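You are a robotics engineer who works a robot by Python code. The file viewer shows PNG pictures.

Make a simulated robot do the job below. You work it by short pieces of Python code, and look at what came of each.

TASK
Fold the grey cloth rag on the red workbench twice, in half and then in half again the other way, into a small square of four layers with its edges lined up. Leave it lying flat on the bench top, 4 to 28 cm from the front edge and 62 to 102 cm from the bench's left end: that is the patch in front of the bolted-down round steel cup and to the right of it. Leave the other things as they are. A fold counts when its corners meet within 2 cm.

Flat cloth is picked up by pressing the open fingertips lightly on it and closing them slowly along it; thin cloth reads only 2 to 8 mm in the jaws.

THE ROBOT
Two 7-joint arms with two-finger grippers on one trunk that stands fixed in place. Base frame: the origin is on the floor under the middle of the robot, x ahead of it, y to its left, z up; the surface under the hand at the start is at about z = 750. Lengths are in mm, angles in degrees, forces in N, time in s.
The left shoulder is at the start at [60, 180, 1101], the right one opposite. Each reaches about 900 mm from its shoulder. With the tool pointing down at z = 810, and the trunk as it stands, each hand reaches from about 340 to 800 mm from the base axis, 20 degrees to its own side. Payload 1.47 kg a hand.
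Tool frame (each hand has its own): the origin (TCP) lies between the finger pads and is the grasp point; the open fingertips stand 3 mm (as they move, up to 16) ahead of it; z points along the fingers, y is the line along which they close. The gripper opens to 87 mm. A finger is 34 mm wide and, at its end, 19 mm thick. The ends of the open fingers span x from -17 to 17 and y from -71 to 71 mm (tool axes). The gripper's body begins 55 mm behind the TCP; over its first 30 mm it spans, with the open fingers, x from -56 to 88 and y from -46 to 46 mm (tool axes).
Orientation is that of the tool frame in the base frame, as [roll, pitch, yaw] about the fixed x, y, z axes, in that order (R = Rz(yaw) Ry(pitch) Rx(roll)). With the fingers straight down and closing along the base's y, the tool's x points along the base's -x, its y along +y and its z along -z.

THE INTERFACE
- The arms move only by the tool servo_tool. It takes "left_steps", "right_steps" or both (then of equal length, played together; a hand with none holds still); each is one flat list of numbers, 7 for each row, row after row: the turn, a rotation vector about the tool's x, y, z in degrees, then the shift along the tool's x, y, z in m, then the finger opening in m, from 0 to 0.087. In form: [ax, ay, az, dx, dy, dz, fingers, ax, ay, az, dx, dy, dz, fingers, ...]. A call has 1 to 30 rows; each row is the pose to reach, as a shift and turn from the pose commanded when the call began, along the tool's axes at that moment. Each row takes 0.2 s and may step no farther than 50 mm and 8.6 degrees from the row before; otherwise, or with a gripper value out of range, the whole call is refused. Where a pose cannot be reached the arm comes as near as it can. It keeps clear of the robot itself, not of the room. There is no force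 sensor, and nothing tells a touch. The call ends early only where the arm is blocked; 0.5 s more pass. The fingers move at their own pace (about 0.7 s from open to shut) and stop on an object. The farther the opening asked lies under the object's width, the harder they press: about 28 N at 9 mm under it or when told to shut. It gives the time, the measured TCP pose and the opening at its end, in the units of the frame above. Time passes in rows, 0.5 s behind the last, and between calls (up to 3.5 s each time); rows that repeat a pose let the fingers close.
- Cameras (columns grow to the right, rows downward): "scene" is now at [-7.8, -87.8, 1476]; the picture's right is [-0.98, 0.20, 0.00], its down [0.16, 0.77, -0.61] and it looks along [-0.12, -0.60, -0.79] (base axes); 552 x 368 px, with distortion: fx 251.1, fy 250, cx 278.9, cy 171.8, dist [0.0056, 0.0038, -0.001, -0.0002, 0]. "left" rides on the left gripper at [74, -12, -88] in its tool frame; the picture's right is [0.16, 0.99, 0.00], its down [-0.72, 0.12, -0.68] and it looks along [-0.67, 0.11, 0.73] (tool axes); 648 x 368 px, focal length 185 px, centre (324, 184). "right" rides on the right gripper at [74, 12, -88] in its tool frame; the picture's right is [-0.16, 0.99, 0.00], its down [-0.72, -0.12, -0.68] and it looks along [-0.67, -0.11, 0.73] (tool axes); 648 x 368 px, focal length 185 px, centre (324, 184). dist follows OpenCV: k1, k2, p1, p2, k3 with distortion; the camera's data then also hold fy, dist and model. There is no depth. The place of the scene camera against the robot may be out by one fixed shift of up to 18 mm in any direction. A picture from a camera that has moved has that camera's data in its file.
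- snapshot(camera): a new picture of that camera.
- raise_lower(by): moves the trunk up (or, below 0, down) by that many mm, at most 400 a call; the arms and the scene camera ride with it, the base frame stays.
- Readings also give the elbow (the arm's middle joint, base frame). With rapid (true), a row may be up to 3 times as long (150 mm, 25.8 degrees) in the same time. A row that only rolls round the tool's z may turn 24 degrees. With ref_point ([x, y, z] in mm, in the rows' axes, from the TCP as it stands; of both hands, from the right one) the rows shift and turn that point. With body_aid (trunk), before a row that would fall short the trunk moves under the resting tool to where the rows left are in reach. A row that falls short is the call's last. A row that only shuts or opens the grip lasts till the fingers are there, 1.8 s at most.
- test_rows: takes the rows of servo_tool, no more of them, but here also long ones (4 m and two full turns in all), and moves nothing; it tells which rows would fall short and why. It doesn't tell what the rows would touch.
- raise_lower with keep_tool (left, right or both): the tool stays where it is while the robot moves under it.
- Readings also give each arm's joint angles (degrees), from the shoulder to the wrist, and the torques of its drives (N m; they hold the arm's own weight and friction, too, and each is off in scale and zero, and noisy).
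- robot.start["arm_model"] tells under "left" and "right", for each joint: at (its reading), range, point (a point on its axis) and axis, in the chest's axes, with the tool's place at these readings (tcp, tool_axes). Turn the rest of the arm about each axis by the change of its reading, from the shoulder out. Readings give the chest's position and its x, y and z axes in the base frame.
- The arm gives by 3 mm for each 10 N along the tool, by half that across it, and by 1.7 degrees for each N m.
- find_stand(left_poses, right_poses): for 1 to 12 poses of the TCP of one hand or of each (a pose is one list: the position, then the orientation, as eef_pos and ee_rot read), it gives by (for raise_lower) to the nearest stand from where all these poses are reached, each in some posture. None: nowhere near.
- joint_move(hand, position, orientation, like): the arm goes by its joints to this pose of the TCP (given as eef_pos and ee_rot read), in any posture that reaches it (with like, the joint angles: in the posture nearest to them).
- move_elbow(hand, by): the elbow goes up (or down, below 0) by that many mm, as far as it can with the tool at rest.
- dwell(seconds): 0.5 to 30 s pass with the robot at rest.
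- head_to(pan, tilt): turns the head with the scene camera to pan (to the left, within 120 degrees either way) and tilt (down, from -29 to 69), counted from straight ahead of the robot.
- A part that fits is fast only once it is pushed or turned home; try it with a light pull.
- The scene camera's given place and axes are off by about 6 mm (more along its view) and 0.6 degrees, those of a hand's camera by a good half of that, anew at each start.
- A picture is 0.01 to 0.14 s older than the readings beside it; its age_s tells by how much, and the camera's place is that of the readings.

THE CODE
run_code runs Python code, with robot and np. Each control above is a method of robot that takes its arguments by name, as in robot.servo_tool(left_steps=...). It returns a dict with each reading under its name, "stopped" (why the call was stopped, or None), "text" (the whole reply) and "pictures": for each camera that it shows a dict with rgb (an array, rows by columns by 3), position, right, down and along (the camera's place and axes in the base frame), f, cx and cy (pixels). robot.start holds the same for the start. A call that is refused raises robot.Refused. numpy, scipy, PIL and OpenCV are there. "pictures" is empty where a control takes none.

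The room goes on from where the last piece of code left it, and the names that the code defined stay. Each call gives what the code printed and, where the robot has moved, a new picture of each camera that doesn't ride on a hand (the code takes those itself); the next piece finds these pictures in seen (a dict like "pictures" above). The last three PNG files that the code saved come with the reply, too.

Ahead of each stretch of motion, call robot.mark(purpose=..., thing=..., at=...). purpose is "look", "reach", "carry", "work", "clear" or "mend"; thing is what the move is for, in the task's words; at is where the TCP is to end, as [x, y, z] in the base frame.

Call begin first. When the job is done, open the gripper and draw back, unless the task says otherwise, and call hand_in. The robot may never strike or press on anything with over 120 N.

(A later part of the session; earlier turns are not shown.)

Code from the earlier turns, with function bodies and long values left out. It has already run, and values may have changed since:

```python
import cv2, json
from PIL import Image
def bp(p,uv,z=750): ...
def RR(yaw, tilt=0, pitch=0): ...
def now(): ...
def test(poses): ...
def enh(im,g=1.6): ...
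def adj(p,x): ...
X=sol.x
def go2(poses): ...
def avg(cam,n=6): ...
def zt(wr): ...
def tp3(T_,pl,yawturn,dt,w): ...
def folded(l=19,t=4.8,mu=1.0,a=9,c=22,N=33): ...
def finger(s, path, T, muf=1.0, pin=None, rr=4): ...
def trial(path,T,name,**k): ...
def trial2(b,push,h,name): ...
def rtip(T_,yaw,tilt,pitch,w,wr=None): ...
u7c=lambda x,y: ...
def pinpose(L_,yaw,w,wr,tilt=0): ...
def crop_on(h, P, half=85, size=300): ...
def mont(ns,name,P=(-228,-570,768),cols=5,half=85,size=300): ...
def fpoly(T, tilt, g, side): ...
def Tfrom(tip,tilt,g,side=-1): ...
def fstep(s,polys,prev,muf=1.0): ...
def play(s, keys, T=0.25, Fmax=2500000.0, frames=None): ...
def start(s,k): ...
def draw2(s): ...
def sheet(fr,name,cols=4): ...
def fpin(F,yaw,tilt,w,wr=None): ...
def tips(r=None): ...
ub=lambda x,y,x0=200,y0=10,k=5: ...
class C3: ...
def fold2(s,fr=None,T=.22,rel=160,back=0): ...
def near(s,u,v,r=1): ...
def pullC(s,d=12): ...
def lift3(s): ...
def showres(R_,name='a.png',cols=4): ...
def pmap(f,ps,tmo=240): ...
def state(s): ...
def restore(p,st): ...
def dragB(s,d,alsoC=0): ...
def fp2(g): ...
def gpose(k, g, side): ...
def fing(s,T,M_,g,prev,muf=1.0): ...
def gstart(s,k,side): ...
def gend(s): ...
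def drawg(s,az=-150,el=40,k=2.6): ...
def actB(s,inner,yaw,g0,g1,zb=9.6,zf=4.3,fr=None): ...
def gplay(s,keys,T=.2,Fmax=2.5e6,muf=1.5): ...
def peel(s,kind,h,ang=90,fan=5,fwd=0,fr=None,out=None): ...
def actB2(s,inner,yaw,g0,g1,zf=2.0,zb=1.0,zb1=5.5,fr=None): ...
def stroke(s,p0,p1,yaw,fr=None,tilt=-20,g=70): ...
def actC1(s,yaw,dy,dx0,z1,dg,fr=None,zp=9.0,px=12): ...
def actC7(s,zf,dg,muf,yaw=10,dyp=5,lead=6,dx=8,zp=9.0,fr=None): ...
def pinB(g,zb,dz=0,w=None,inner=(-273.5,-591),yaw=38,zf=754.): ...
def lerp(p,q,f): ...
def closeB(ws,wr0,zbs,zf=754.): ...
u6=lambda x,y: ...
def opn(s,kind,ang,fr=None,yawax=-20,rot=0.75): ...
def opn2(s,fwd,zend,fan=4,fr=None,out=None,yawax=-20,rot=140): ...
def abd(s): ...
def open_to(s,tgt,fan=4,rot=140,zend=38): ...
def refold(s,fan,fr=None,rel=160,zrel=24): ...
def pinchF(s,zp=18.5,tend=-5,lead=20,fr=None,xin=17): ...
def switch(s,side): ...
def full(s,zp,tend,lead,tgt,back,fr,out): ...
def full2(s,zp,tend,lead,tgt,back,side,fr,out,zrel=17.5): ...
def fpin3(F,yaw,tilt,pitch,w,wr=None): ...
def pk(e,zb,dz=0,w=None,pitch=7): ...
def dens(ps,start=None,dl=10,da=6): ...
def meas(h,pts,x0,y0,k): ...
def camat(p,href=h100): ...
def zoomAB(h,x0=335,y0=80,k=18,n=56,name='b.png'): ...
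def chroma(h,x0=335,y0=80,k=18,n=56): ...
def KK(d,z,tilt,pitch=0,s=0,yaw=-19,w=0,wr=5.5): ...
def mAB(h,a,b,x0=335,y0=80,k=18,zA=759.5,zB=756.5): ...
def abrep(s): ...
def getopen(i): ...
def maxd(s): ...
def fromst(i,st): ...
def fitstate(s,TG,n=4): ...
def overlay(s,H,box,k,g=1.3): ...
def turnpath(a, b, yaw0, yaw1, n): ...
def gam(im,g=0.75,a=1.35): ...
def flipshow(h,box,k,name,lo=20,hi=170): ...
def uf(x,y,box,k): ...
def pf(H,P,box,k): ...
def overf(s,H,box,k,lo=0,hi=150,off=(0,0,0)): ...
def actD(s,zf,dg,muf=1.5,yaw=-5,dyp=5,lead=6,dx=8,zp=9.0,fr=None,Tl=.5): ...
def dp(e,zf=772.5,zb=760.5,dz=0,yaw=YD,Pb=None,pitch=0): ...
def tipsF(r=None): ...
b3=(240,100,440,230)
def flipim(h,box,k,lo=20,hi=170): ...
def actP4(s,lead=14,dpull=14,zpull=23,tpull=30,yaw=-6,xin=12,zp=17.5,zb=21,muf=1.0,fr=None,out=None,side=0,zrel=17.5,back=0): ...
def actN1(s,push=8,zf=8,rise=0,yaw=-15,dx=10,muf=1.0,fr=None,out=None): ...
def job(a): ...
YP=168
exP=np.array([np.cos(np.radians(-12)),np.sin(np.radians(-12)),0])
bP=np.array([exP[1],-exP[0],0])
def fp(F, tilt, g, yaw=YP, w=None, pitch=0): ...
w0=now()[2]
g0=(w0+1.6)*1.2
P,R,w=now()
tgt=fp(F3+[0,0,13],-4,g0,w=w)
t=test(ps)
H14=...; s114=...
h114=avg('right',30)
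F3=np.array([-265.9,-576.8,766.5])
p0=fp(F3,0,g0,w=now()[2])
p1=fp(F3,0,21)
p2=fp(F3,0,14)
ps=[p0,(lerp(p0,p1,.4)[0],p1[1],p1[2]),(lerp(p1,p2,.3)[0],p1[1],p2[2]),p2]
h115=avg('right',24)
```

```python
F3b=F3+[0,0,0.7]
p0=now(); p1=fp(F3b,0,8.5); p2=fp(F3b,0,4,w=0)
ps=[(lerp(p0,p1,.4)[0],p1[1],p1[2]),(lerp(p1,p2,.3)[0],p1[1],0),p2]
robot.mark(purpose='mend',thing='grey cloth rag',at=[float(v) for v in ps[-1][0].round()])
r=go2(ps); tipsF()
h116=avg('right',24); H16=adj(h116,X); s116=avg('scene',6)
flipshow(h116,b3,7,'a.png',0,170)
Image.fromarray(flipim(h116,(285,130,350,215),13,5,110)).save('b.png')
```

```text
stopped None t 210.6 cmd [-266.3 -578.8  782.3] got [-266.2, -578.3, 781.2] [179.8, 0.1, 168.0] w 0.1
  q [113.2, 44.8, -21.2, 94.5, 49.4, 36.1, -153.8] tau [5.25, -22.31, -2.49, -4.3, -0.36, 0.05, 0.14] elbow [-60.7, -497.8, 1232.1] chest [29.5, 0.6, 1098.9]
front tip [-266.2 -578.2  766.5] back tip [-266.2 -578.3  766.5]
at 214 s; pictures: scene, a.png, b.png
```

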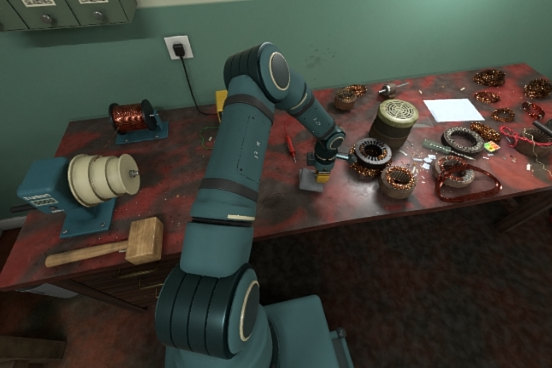

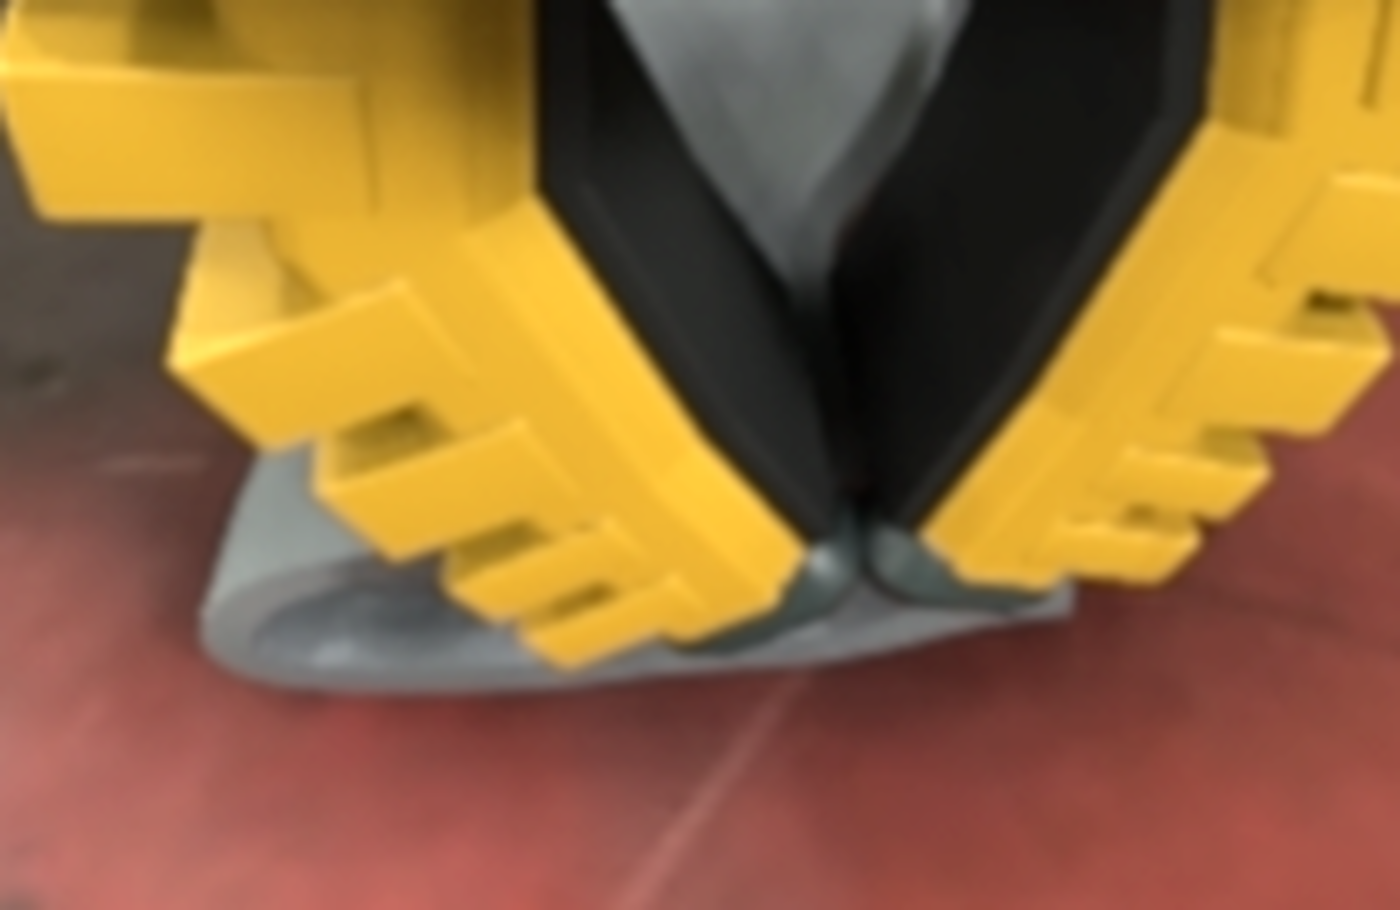

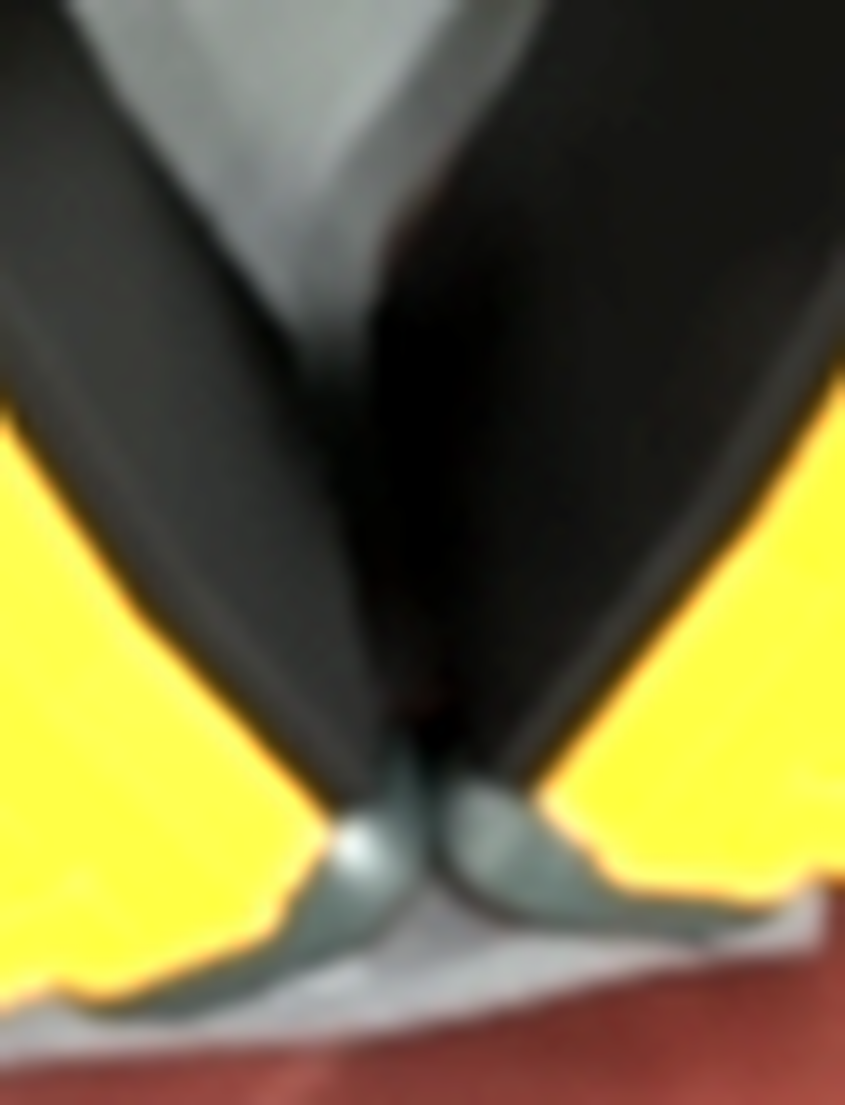

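```python
B16=bp(H16,[uf(1076,603,b3,7)],756.5)[0]; print('B',B16.round(1),'nose',bp(H16,[uf(200,625,b3,7)],763).round(1))
def KP(d,sd,z,tilt,g=4,w=0):
    F=F3+d*bP+sd*exP; F[2]=z
    return fp(F,tilt,g,w=w)
ps=[KP(0,0,771,3),KP(0.5,0,775,9),KP(3,1,777,16),KP(7,2.8,777.5,23),KP(10,4,777.5,28)]
robot.mark(purpose='mend',thing='grey cloth rag',at=[float(v) for v in ps[-1][0].round()])
r=go2(ps); tipsF()
h117=avg('right',16); H17=adj(h117,X); s117=avg('scene',6)
flipshow(h117,b3,7,'a.png',0,170)
Image.fromarray(np.hstack([cv2.resize(enh(s_['rgb'][160:197,292:332],1.8),None,fx=18,fy=18,interpolation=cv2.INTER_LANCZOS4) for s_ in (s116,s117)])).save('c.png')
print(pf(H17,[B16],b3,7))
```

```text
B [-279.9 -598.3  756.5] nose [[-255.8 -518.9  763. ]]
stopped None t 215.3 cmd [-265.9 -596.1  789.9] got [-266.0, -596.4, 789.5] [151.8, -0.1, 168.2] w 0.1
  q [106.7, 58.6, -32.9, 66.2, 28.7, 72.7, -128.5] tau [5.97, -25.0, -3.8, -4.36, -0.67, 0.46, 0.11] elbow [-53.0, -521.1, 1146.9] chest [29.6, 0.7, 1098.9]
front tip [-264.6 -589.5  776.6] back tip [-264.6 -589.6  776.5]
[[1054.24  651.7 ]]
at 218 s; pictures: scene, a.png, c.png
```

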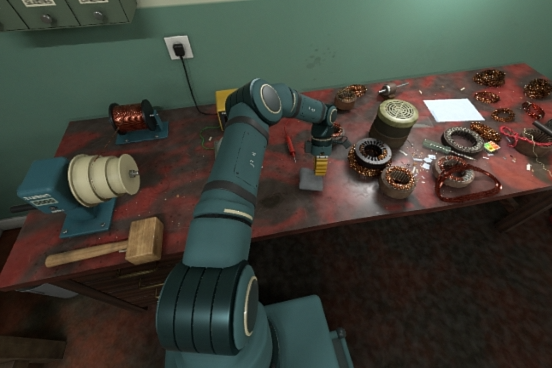

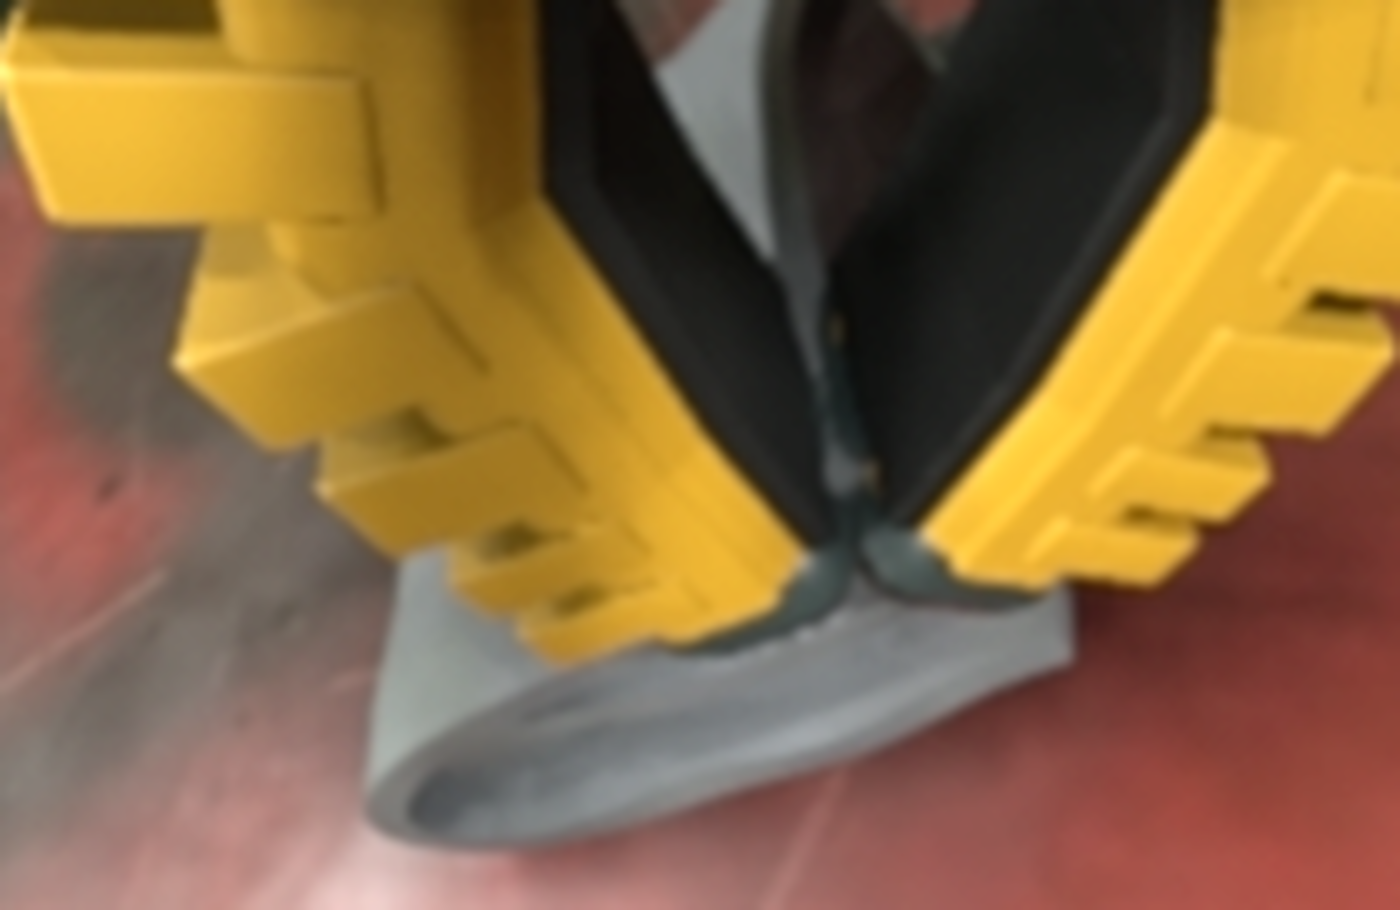

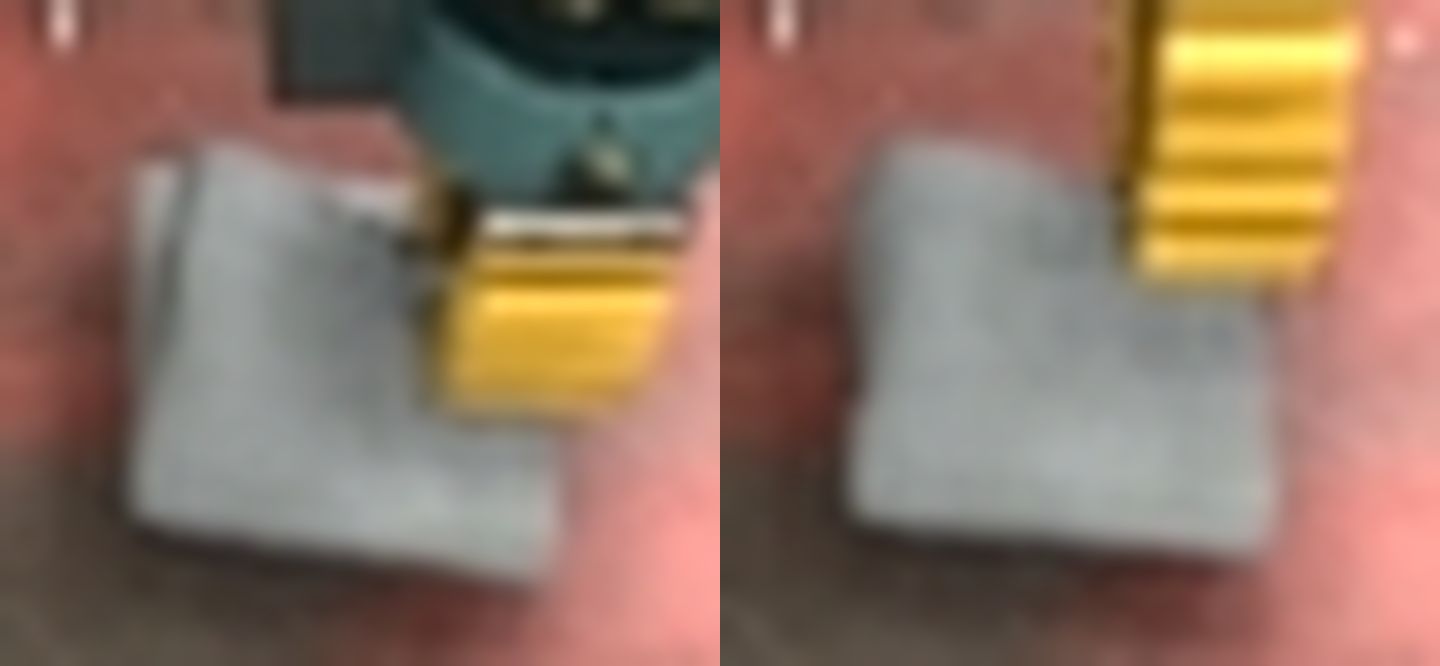

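```python
print('B',bp(H17,[uf(1074,642,b3,7)],756.5).round(1))
ps=[KP(12.5,5.4,776.5,26),KP(13.3,6,772,22),KP(13.3,6,768,17)]
gs=[5,9,14,20,26]; tl=[15,11,6,2,0]
pp=[KP(13.3,6,767.8,t_,g=g,w=None) for g,t_ in zip(gs,tl)]; ws=[p[2] for p in pp]
ps+=[(pp[i][0],pp[i][1],ws[min(i+1,len(ws)-1)]) for i in range(len(pp))]
print([round(p[2],1) for p in ps])
robot.mark(purpose='mend',thing='grey cloth rag',at=[float(v) for v in ps[-1][0].round()])
r=go2(ps); tipsF()
h118=avg('right',16); H18=adj(h118,X); s118=avg('scene',6)
flipshow(h118,b3,7,'a.png',0,170)
Image.fromarray(np.hstack([cv2.resize(enh(s_['rgb'][160:197,292:332],1.8),None,fx=18,fy=18,interpolation=cv2.INTER_LANCZOS4) for s_ in (s114,s118)])).save('c.png')
print(pf(H18,[B16],b3,7))
```

```text
B [[-280.2 -600.4  756.5]]
[0, 0, 0, 6.2, 10.4, 15.4, 20.4, 20.4]
stopped None t 219.7 cmd [-265.5 -603.8  783.8] got [-265.2, -604.0, 783.6] [179.8, 0.0, 168.0] w 22.6
  q [111.4, 46.2, -22.5, 89.8, 47.2, 38.9, -149.0] tau [5.13, -22.91, -2.94, -5.22, -0.35, 0.04, 0.14] elbow [-58.9, -502.0, 1223.2] chest [29.5, 0.7, 1099.3]
front tip [-262.4 -590.7  767.6] back tip [-268.  -617.2  767.6]
[[848.01 696.77]]
at 220 s; pictures: scene, a.png, c.png
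```

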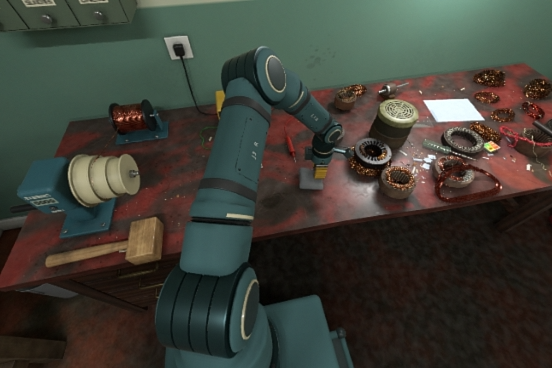

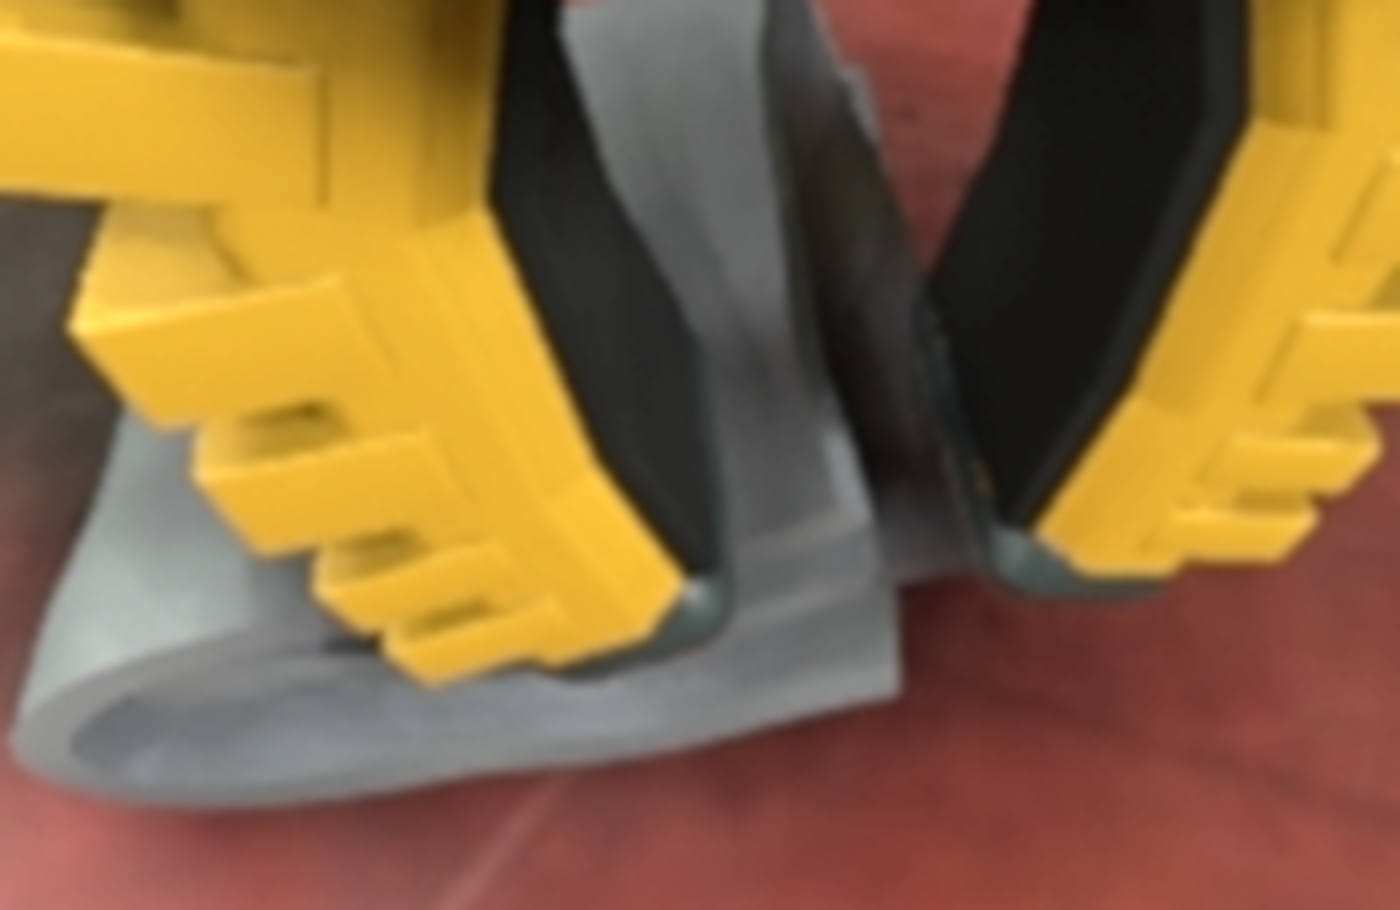

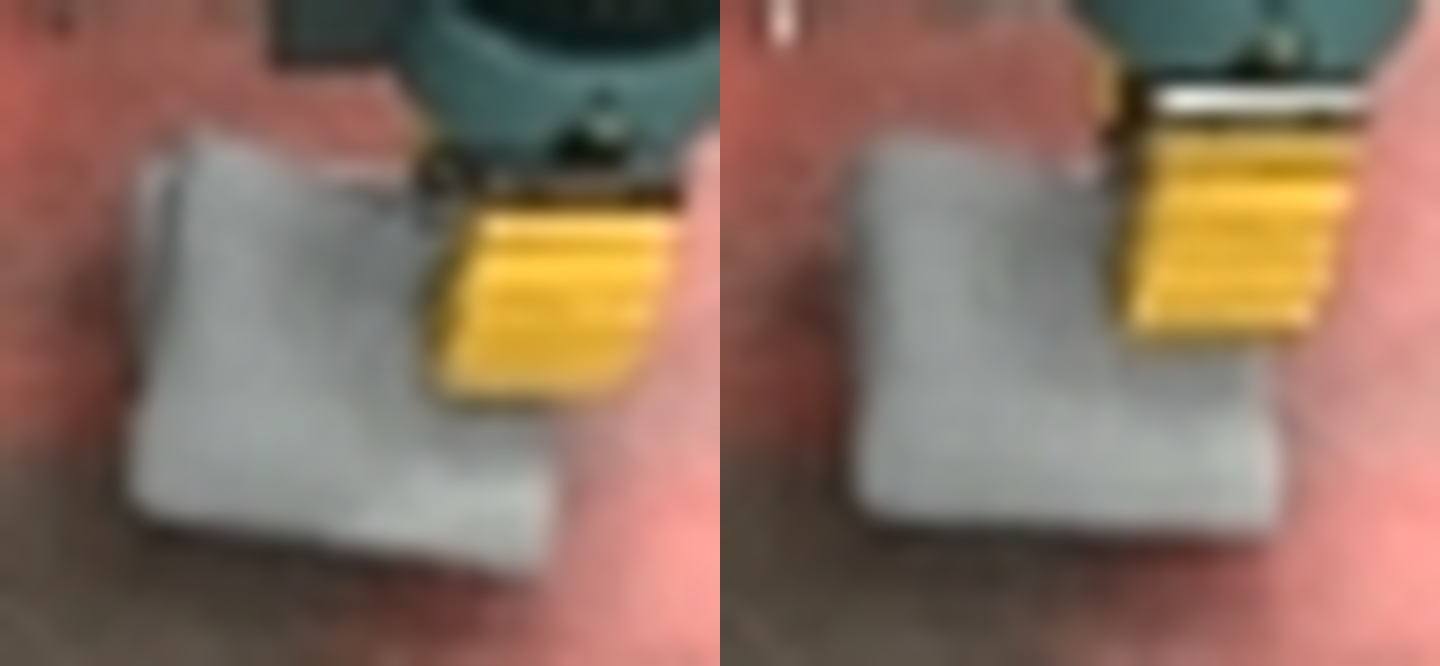

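```python
for z in (773,776,779): print('C',bp(H18,[uf(855,520,b3,7)],z).round(1))
print('B',bp(H18,[uf(900,678,b3,7)],756.5).round(1))
P,R,w=now()
ps=[(P+[0,0,dz],R,w) for dz in (1.5,3,4.2,5.4,6.6,8,10,13)]
ps+=[(P+[0,0,19],R,w),(P+[0,-1,26],R,34),(P+[0,-2,30],R,48)]
robot.mark(purpose='clear',thing='grey cloth rag',at=[float(v) for v in ps[-1][0].round()])
r=go2(ps); tipsF()
h119=avg('right',24); H19=adj(h119,X); s119=avg('scene',8)
b5=(260,70,440,190)
flipshow(h119,b5,8,'a.png',0,170)
Image.fromarray(np.hstack([cv2.resize(enh(s_['rgb'][160:197,292:332],1.8),None,fx=18,fy=18,interpolation=cv2.INTER_LANCZOS4) for s_ in (s118,s119)])).save('c.png')
```

```text
C [[-272. -602.  773.]]
C [[-273.9 -601.2  776. ]]
C [[-275.7 -600.4  779. ]]
B [[-279.9 -603.6  756.5]]
stopped None t 222.3 cmd [-265.5 -605.8  813.8] got [-264.3, -605.3, 813.8] [180.0, 0.2, 168.1] w 49.9
  q [110.9, 42.8, -23.7, 91.0, 45.4, 40.8, -147.8] tau [5.17, -22.39, -3.35, -5.07, -0.38, 0.07, 0.17] elbow [-50.5, -498.8, 1244.2] chest [29.5, 0.6, 1099.3]
front tip [-258.1 -576.   800. ] back tip [-270.4 -634.6  800. ]
at 222 s; pictures: scene, a.png, c.png
```

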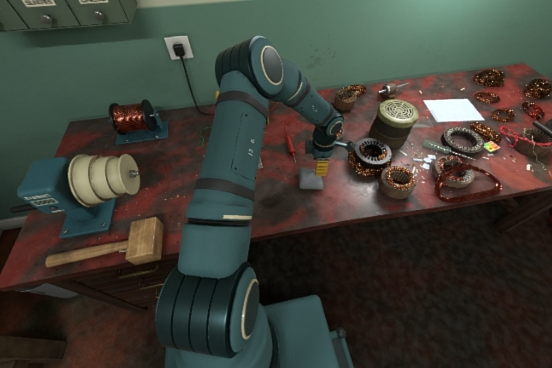

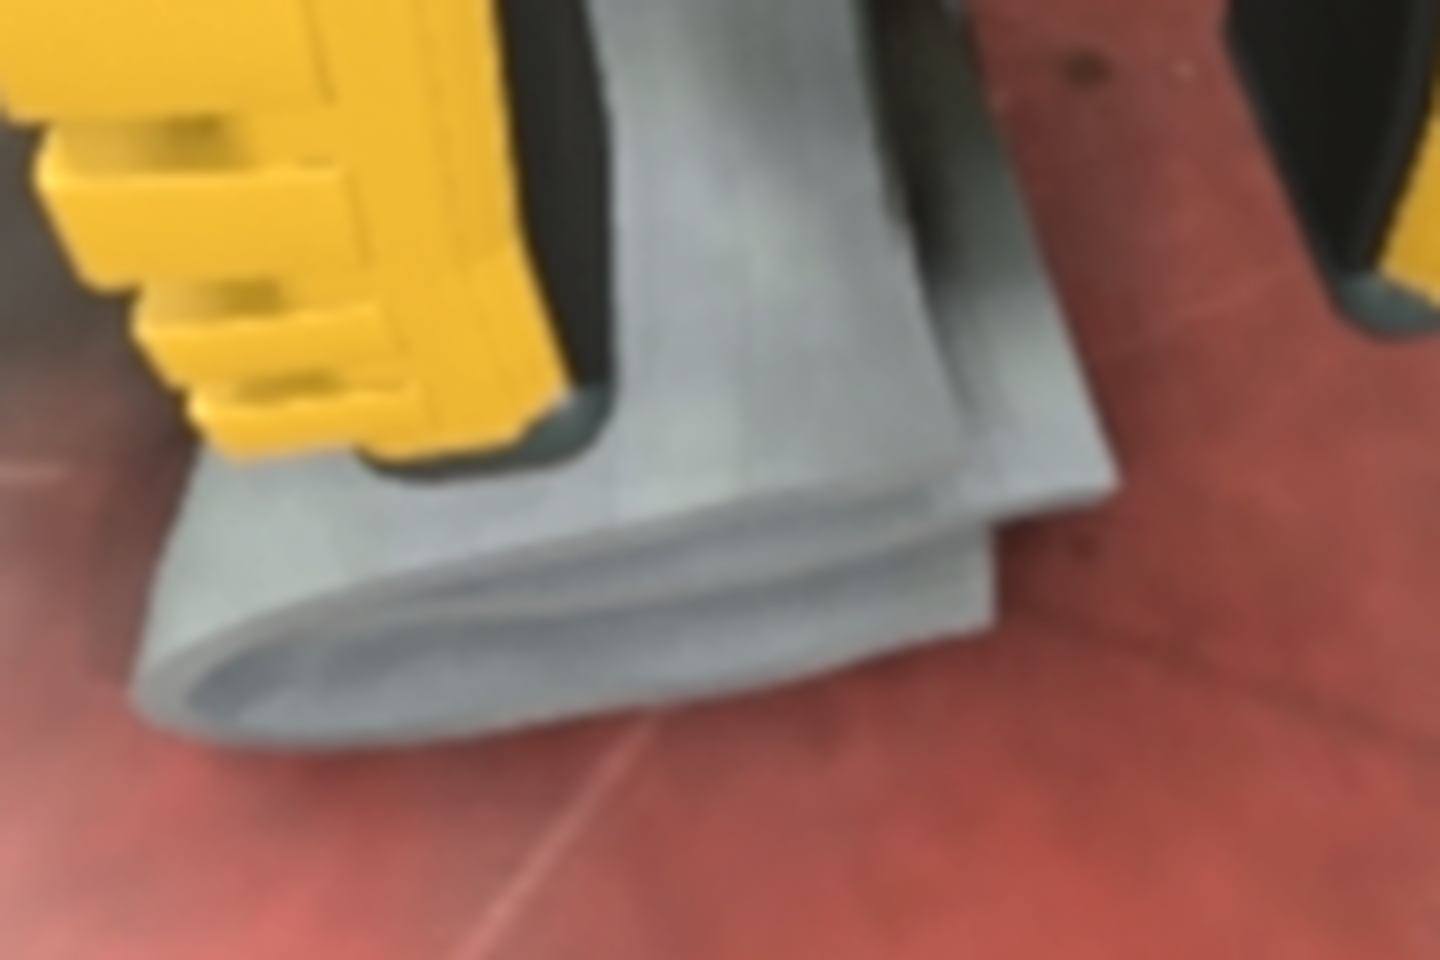

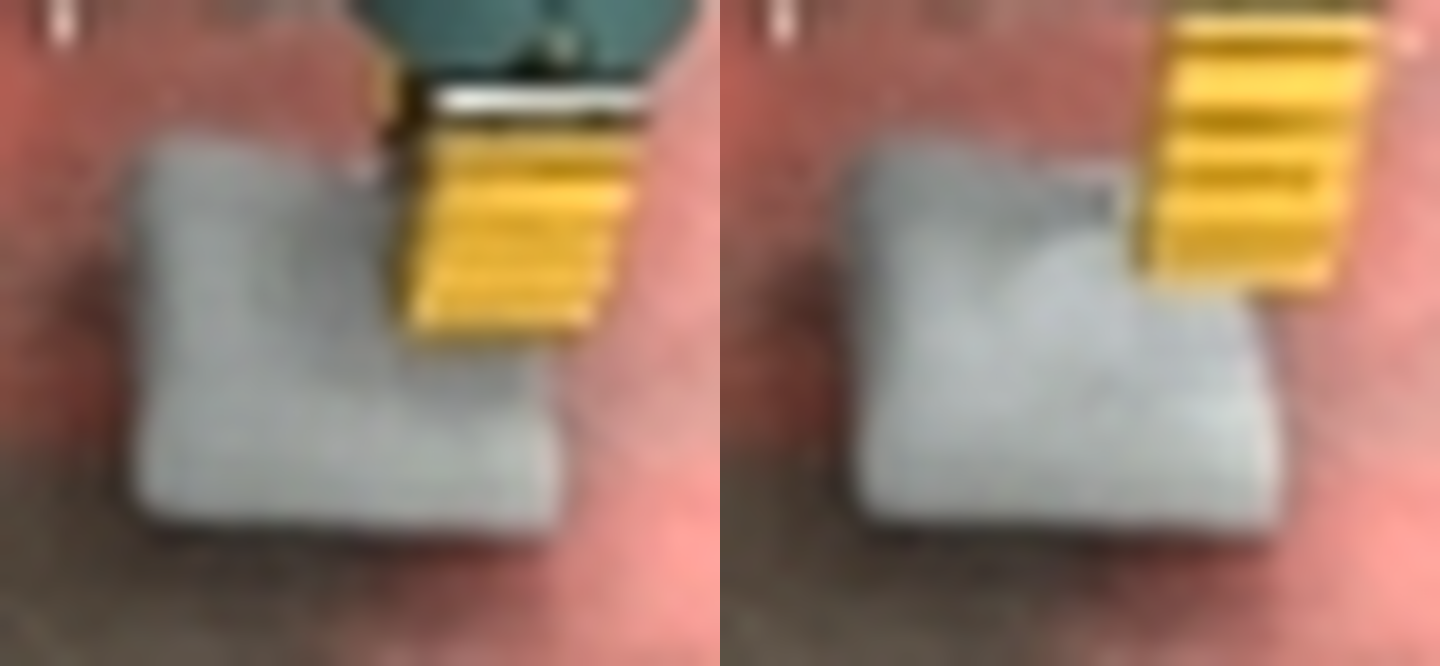

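```python
h119=avg('right',40)
b6=(280,100,340,150)
Image.fromarray(flipim(h119,b6,22,50,135)).save('b.png')
for z in (772,775,778): print('C',bp(H19,[uf(965,450,b5,8)],z).round(1))
for z in (763,766,769): print('D',bp(H19,[uf(1120,485,b5,8)],z).round(1))
for z in (752,754,757): print('B',bp(H19,[uf(997,625,b5,8)],z).round(1))
print(np.round(H19['position'],1))
Image.fromarray(cv2.resize(enh(h119['rgb'],1.2)[::-1,::-1],None,fx=2,fy=2,interpolation=cv2.INTER_CUBIC)).save('a.png')
```

```text
C [[-271.5 -605.6  772. ]]
C [[-272.9 -605.   775. ]]
C [[-274.4 -604.3  778. ]]
D [[-276.1 -620.4  763. ]]
D [[-277.4 -619.5  766. ]]
D [[-278.6 -618.6  769. ]]
B [[-280.6 -605.6  752. ]]
B [[-281.4 -605.3  754. ]]
B [[-282.4 -604.7  757. ]]
[-334.  -579.1  899.8]
at 222 s; pictures: b.png, a.png
```

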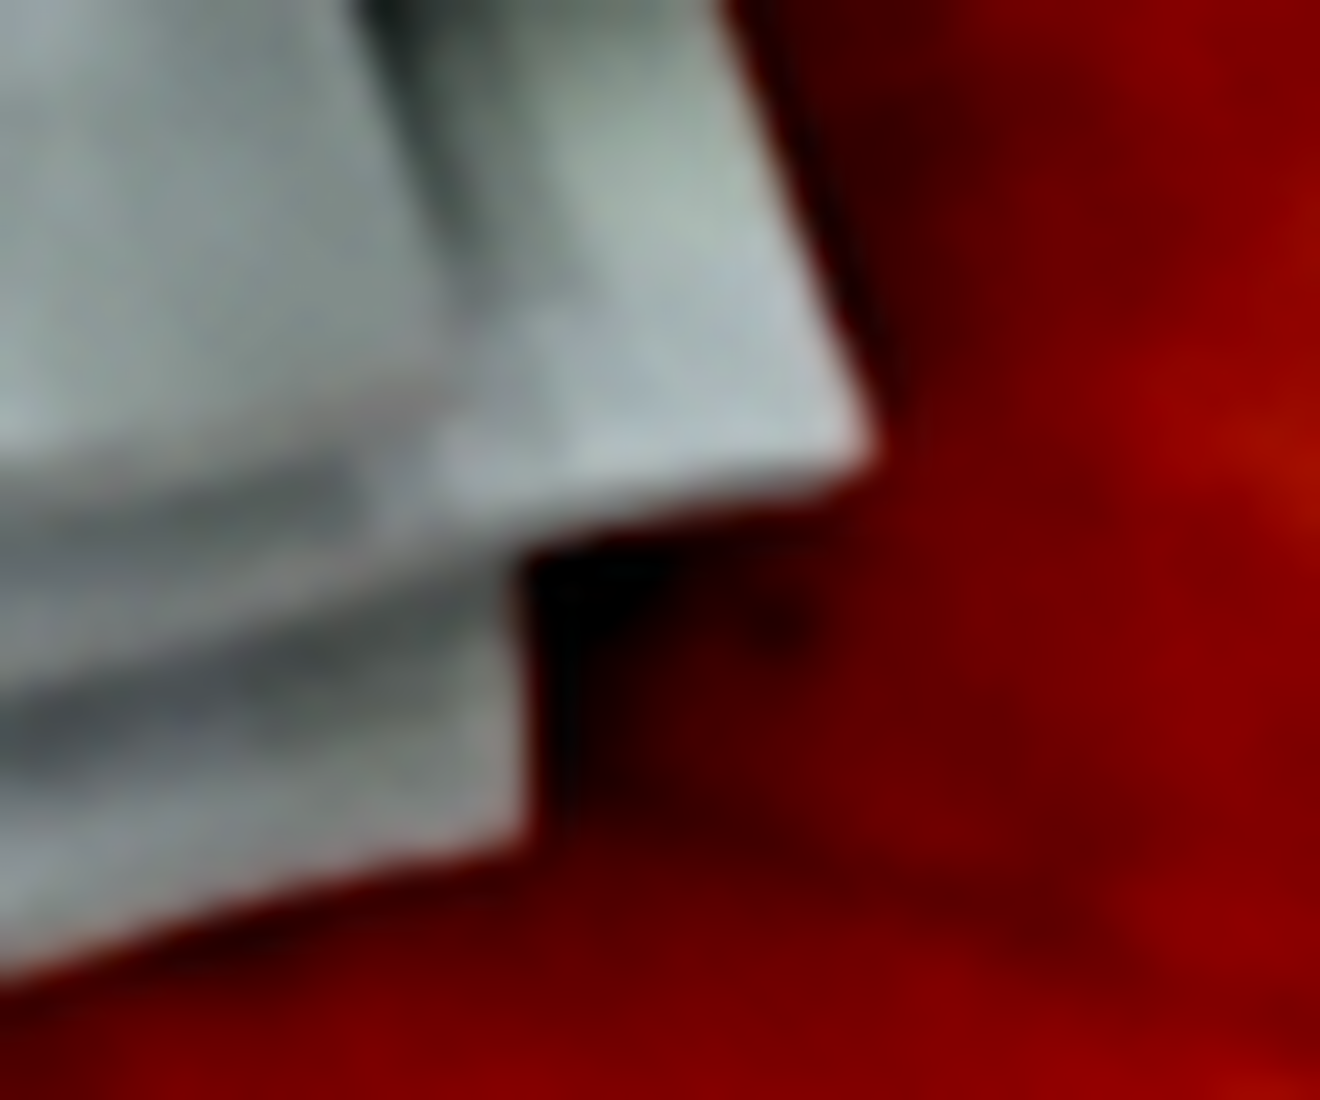

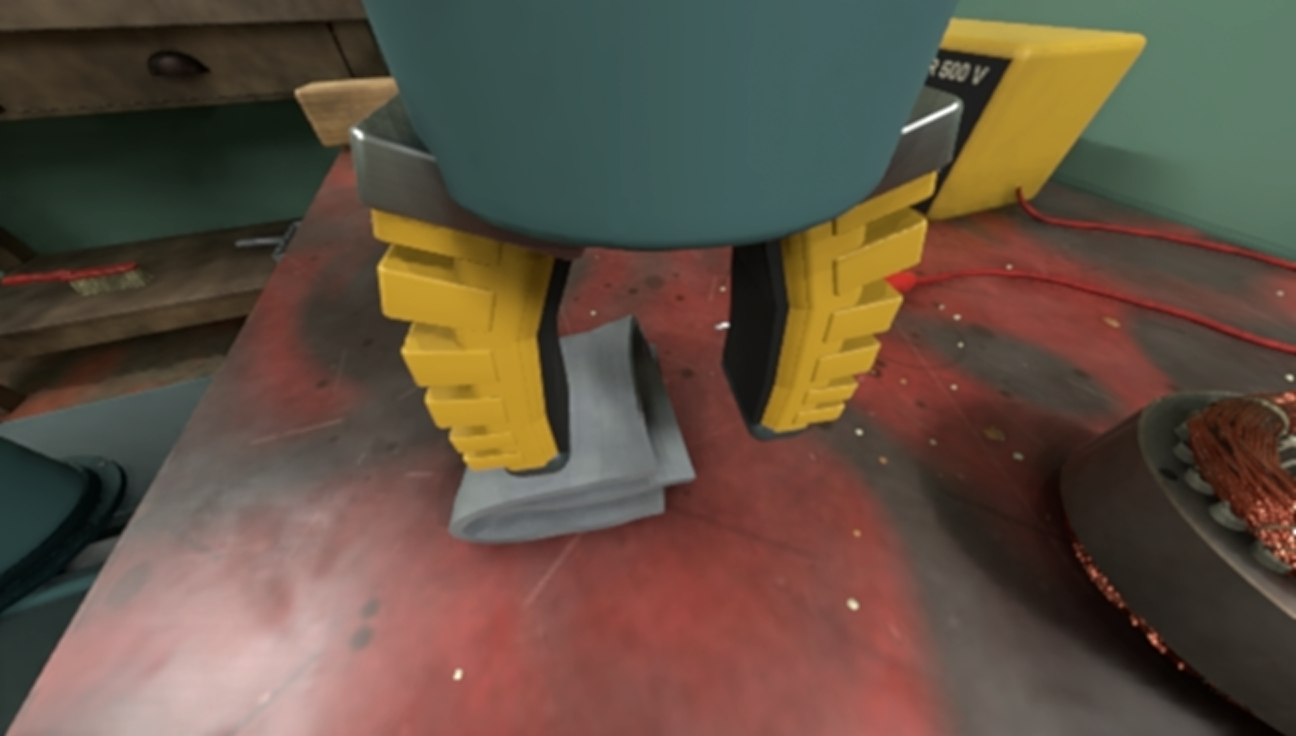

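```python
Vr2=(np.array([-284,-589,805.]),RR(165,0,-27),66)
ps=dens([Vr2],dl=12,da=7); ps=[(p[0],p[1],66) for p in ps]
t=test(ps)
if 'every row' in t['text']:
    robot.mark(purpose='look',thing='grey cloth rag',at=[-284,-589,805])
    r=go2(ps); tipsF()
    h120=avg('right',40); H20=adj(h120,X); s120=avg('scene',10)
    flipshow(h120,(270,88,410,205),9,'a.png',0,150)
    flipshow(h120,(270,100,330,150),24,'b.png',0,140)
    Image.fromarray(cv2.resize(enh(s120['rgb'][158:197,288:335],1.8),None,fx=22,fy=22,interpolation=cv2.INTER_LANCZOS4)).save('c.png')
    print(np.round(H20['position'],1))
```

```text
every row is in reach
stopped None t 223.6 cmd [-284. -589.  805.] got [-285.0, -589.7, 805.5] [180.0, 26.7, 164.8] w 67.1
  q [125.8, 52.4, -17.6, 78.3, 56.7, 68.1, -157.9] tau [6.72, -23.23, -2.53, -4.89, -0.21, 0.56, 0.11] elbow [-131.4, -475.6, 1199.0] chest [29.2, -0.6, 1102.3]
front tip [-270.1 -552.   796.6] back tip [-291.2 -629.7  796.6]
[-379.  -549.7  850.3]
at 224 s; pictures: scene, a.png, b.png, c.png
```

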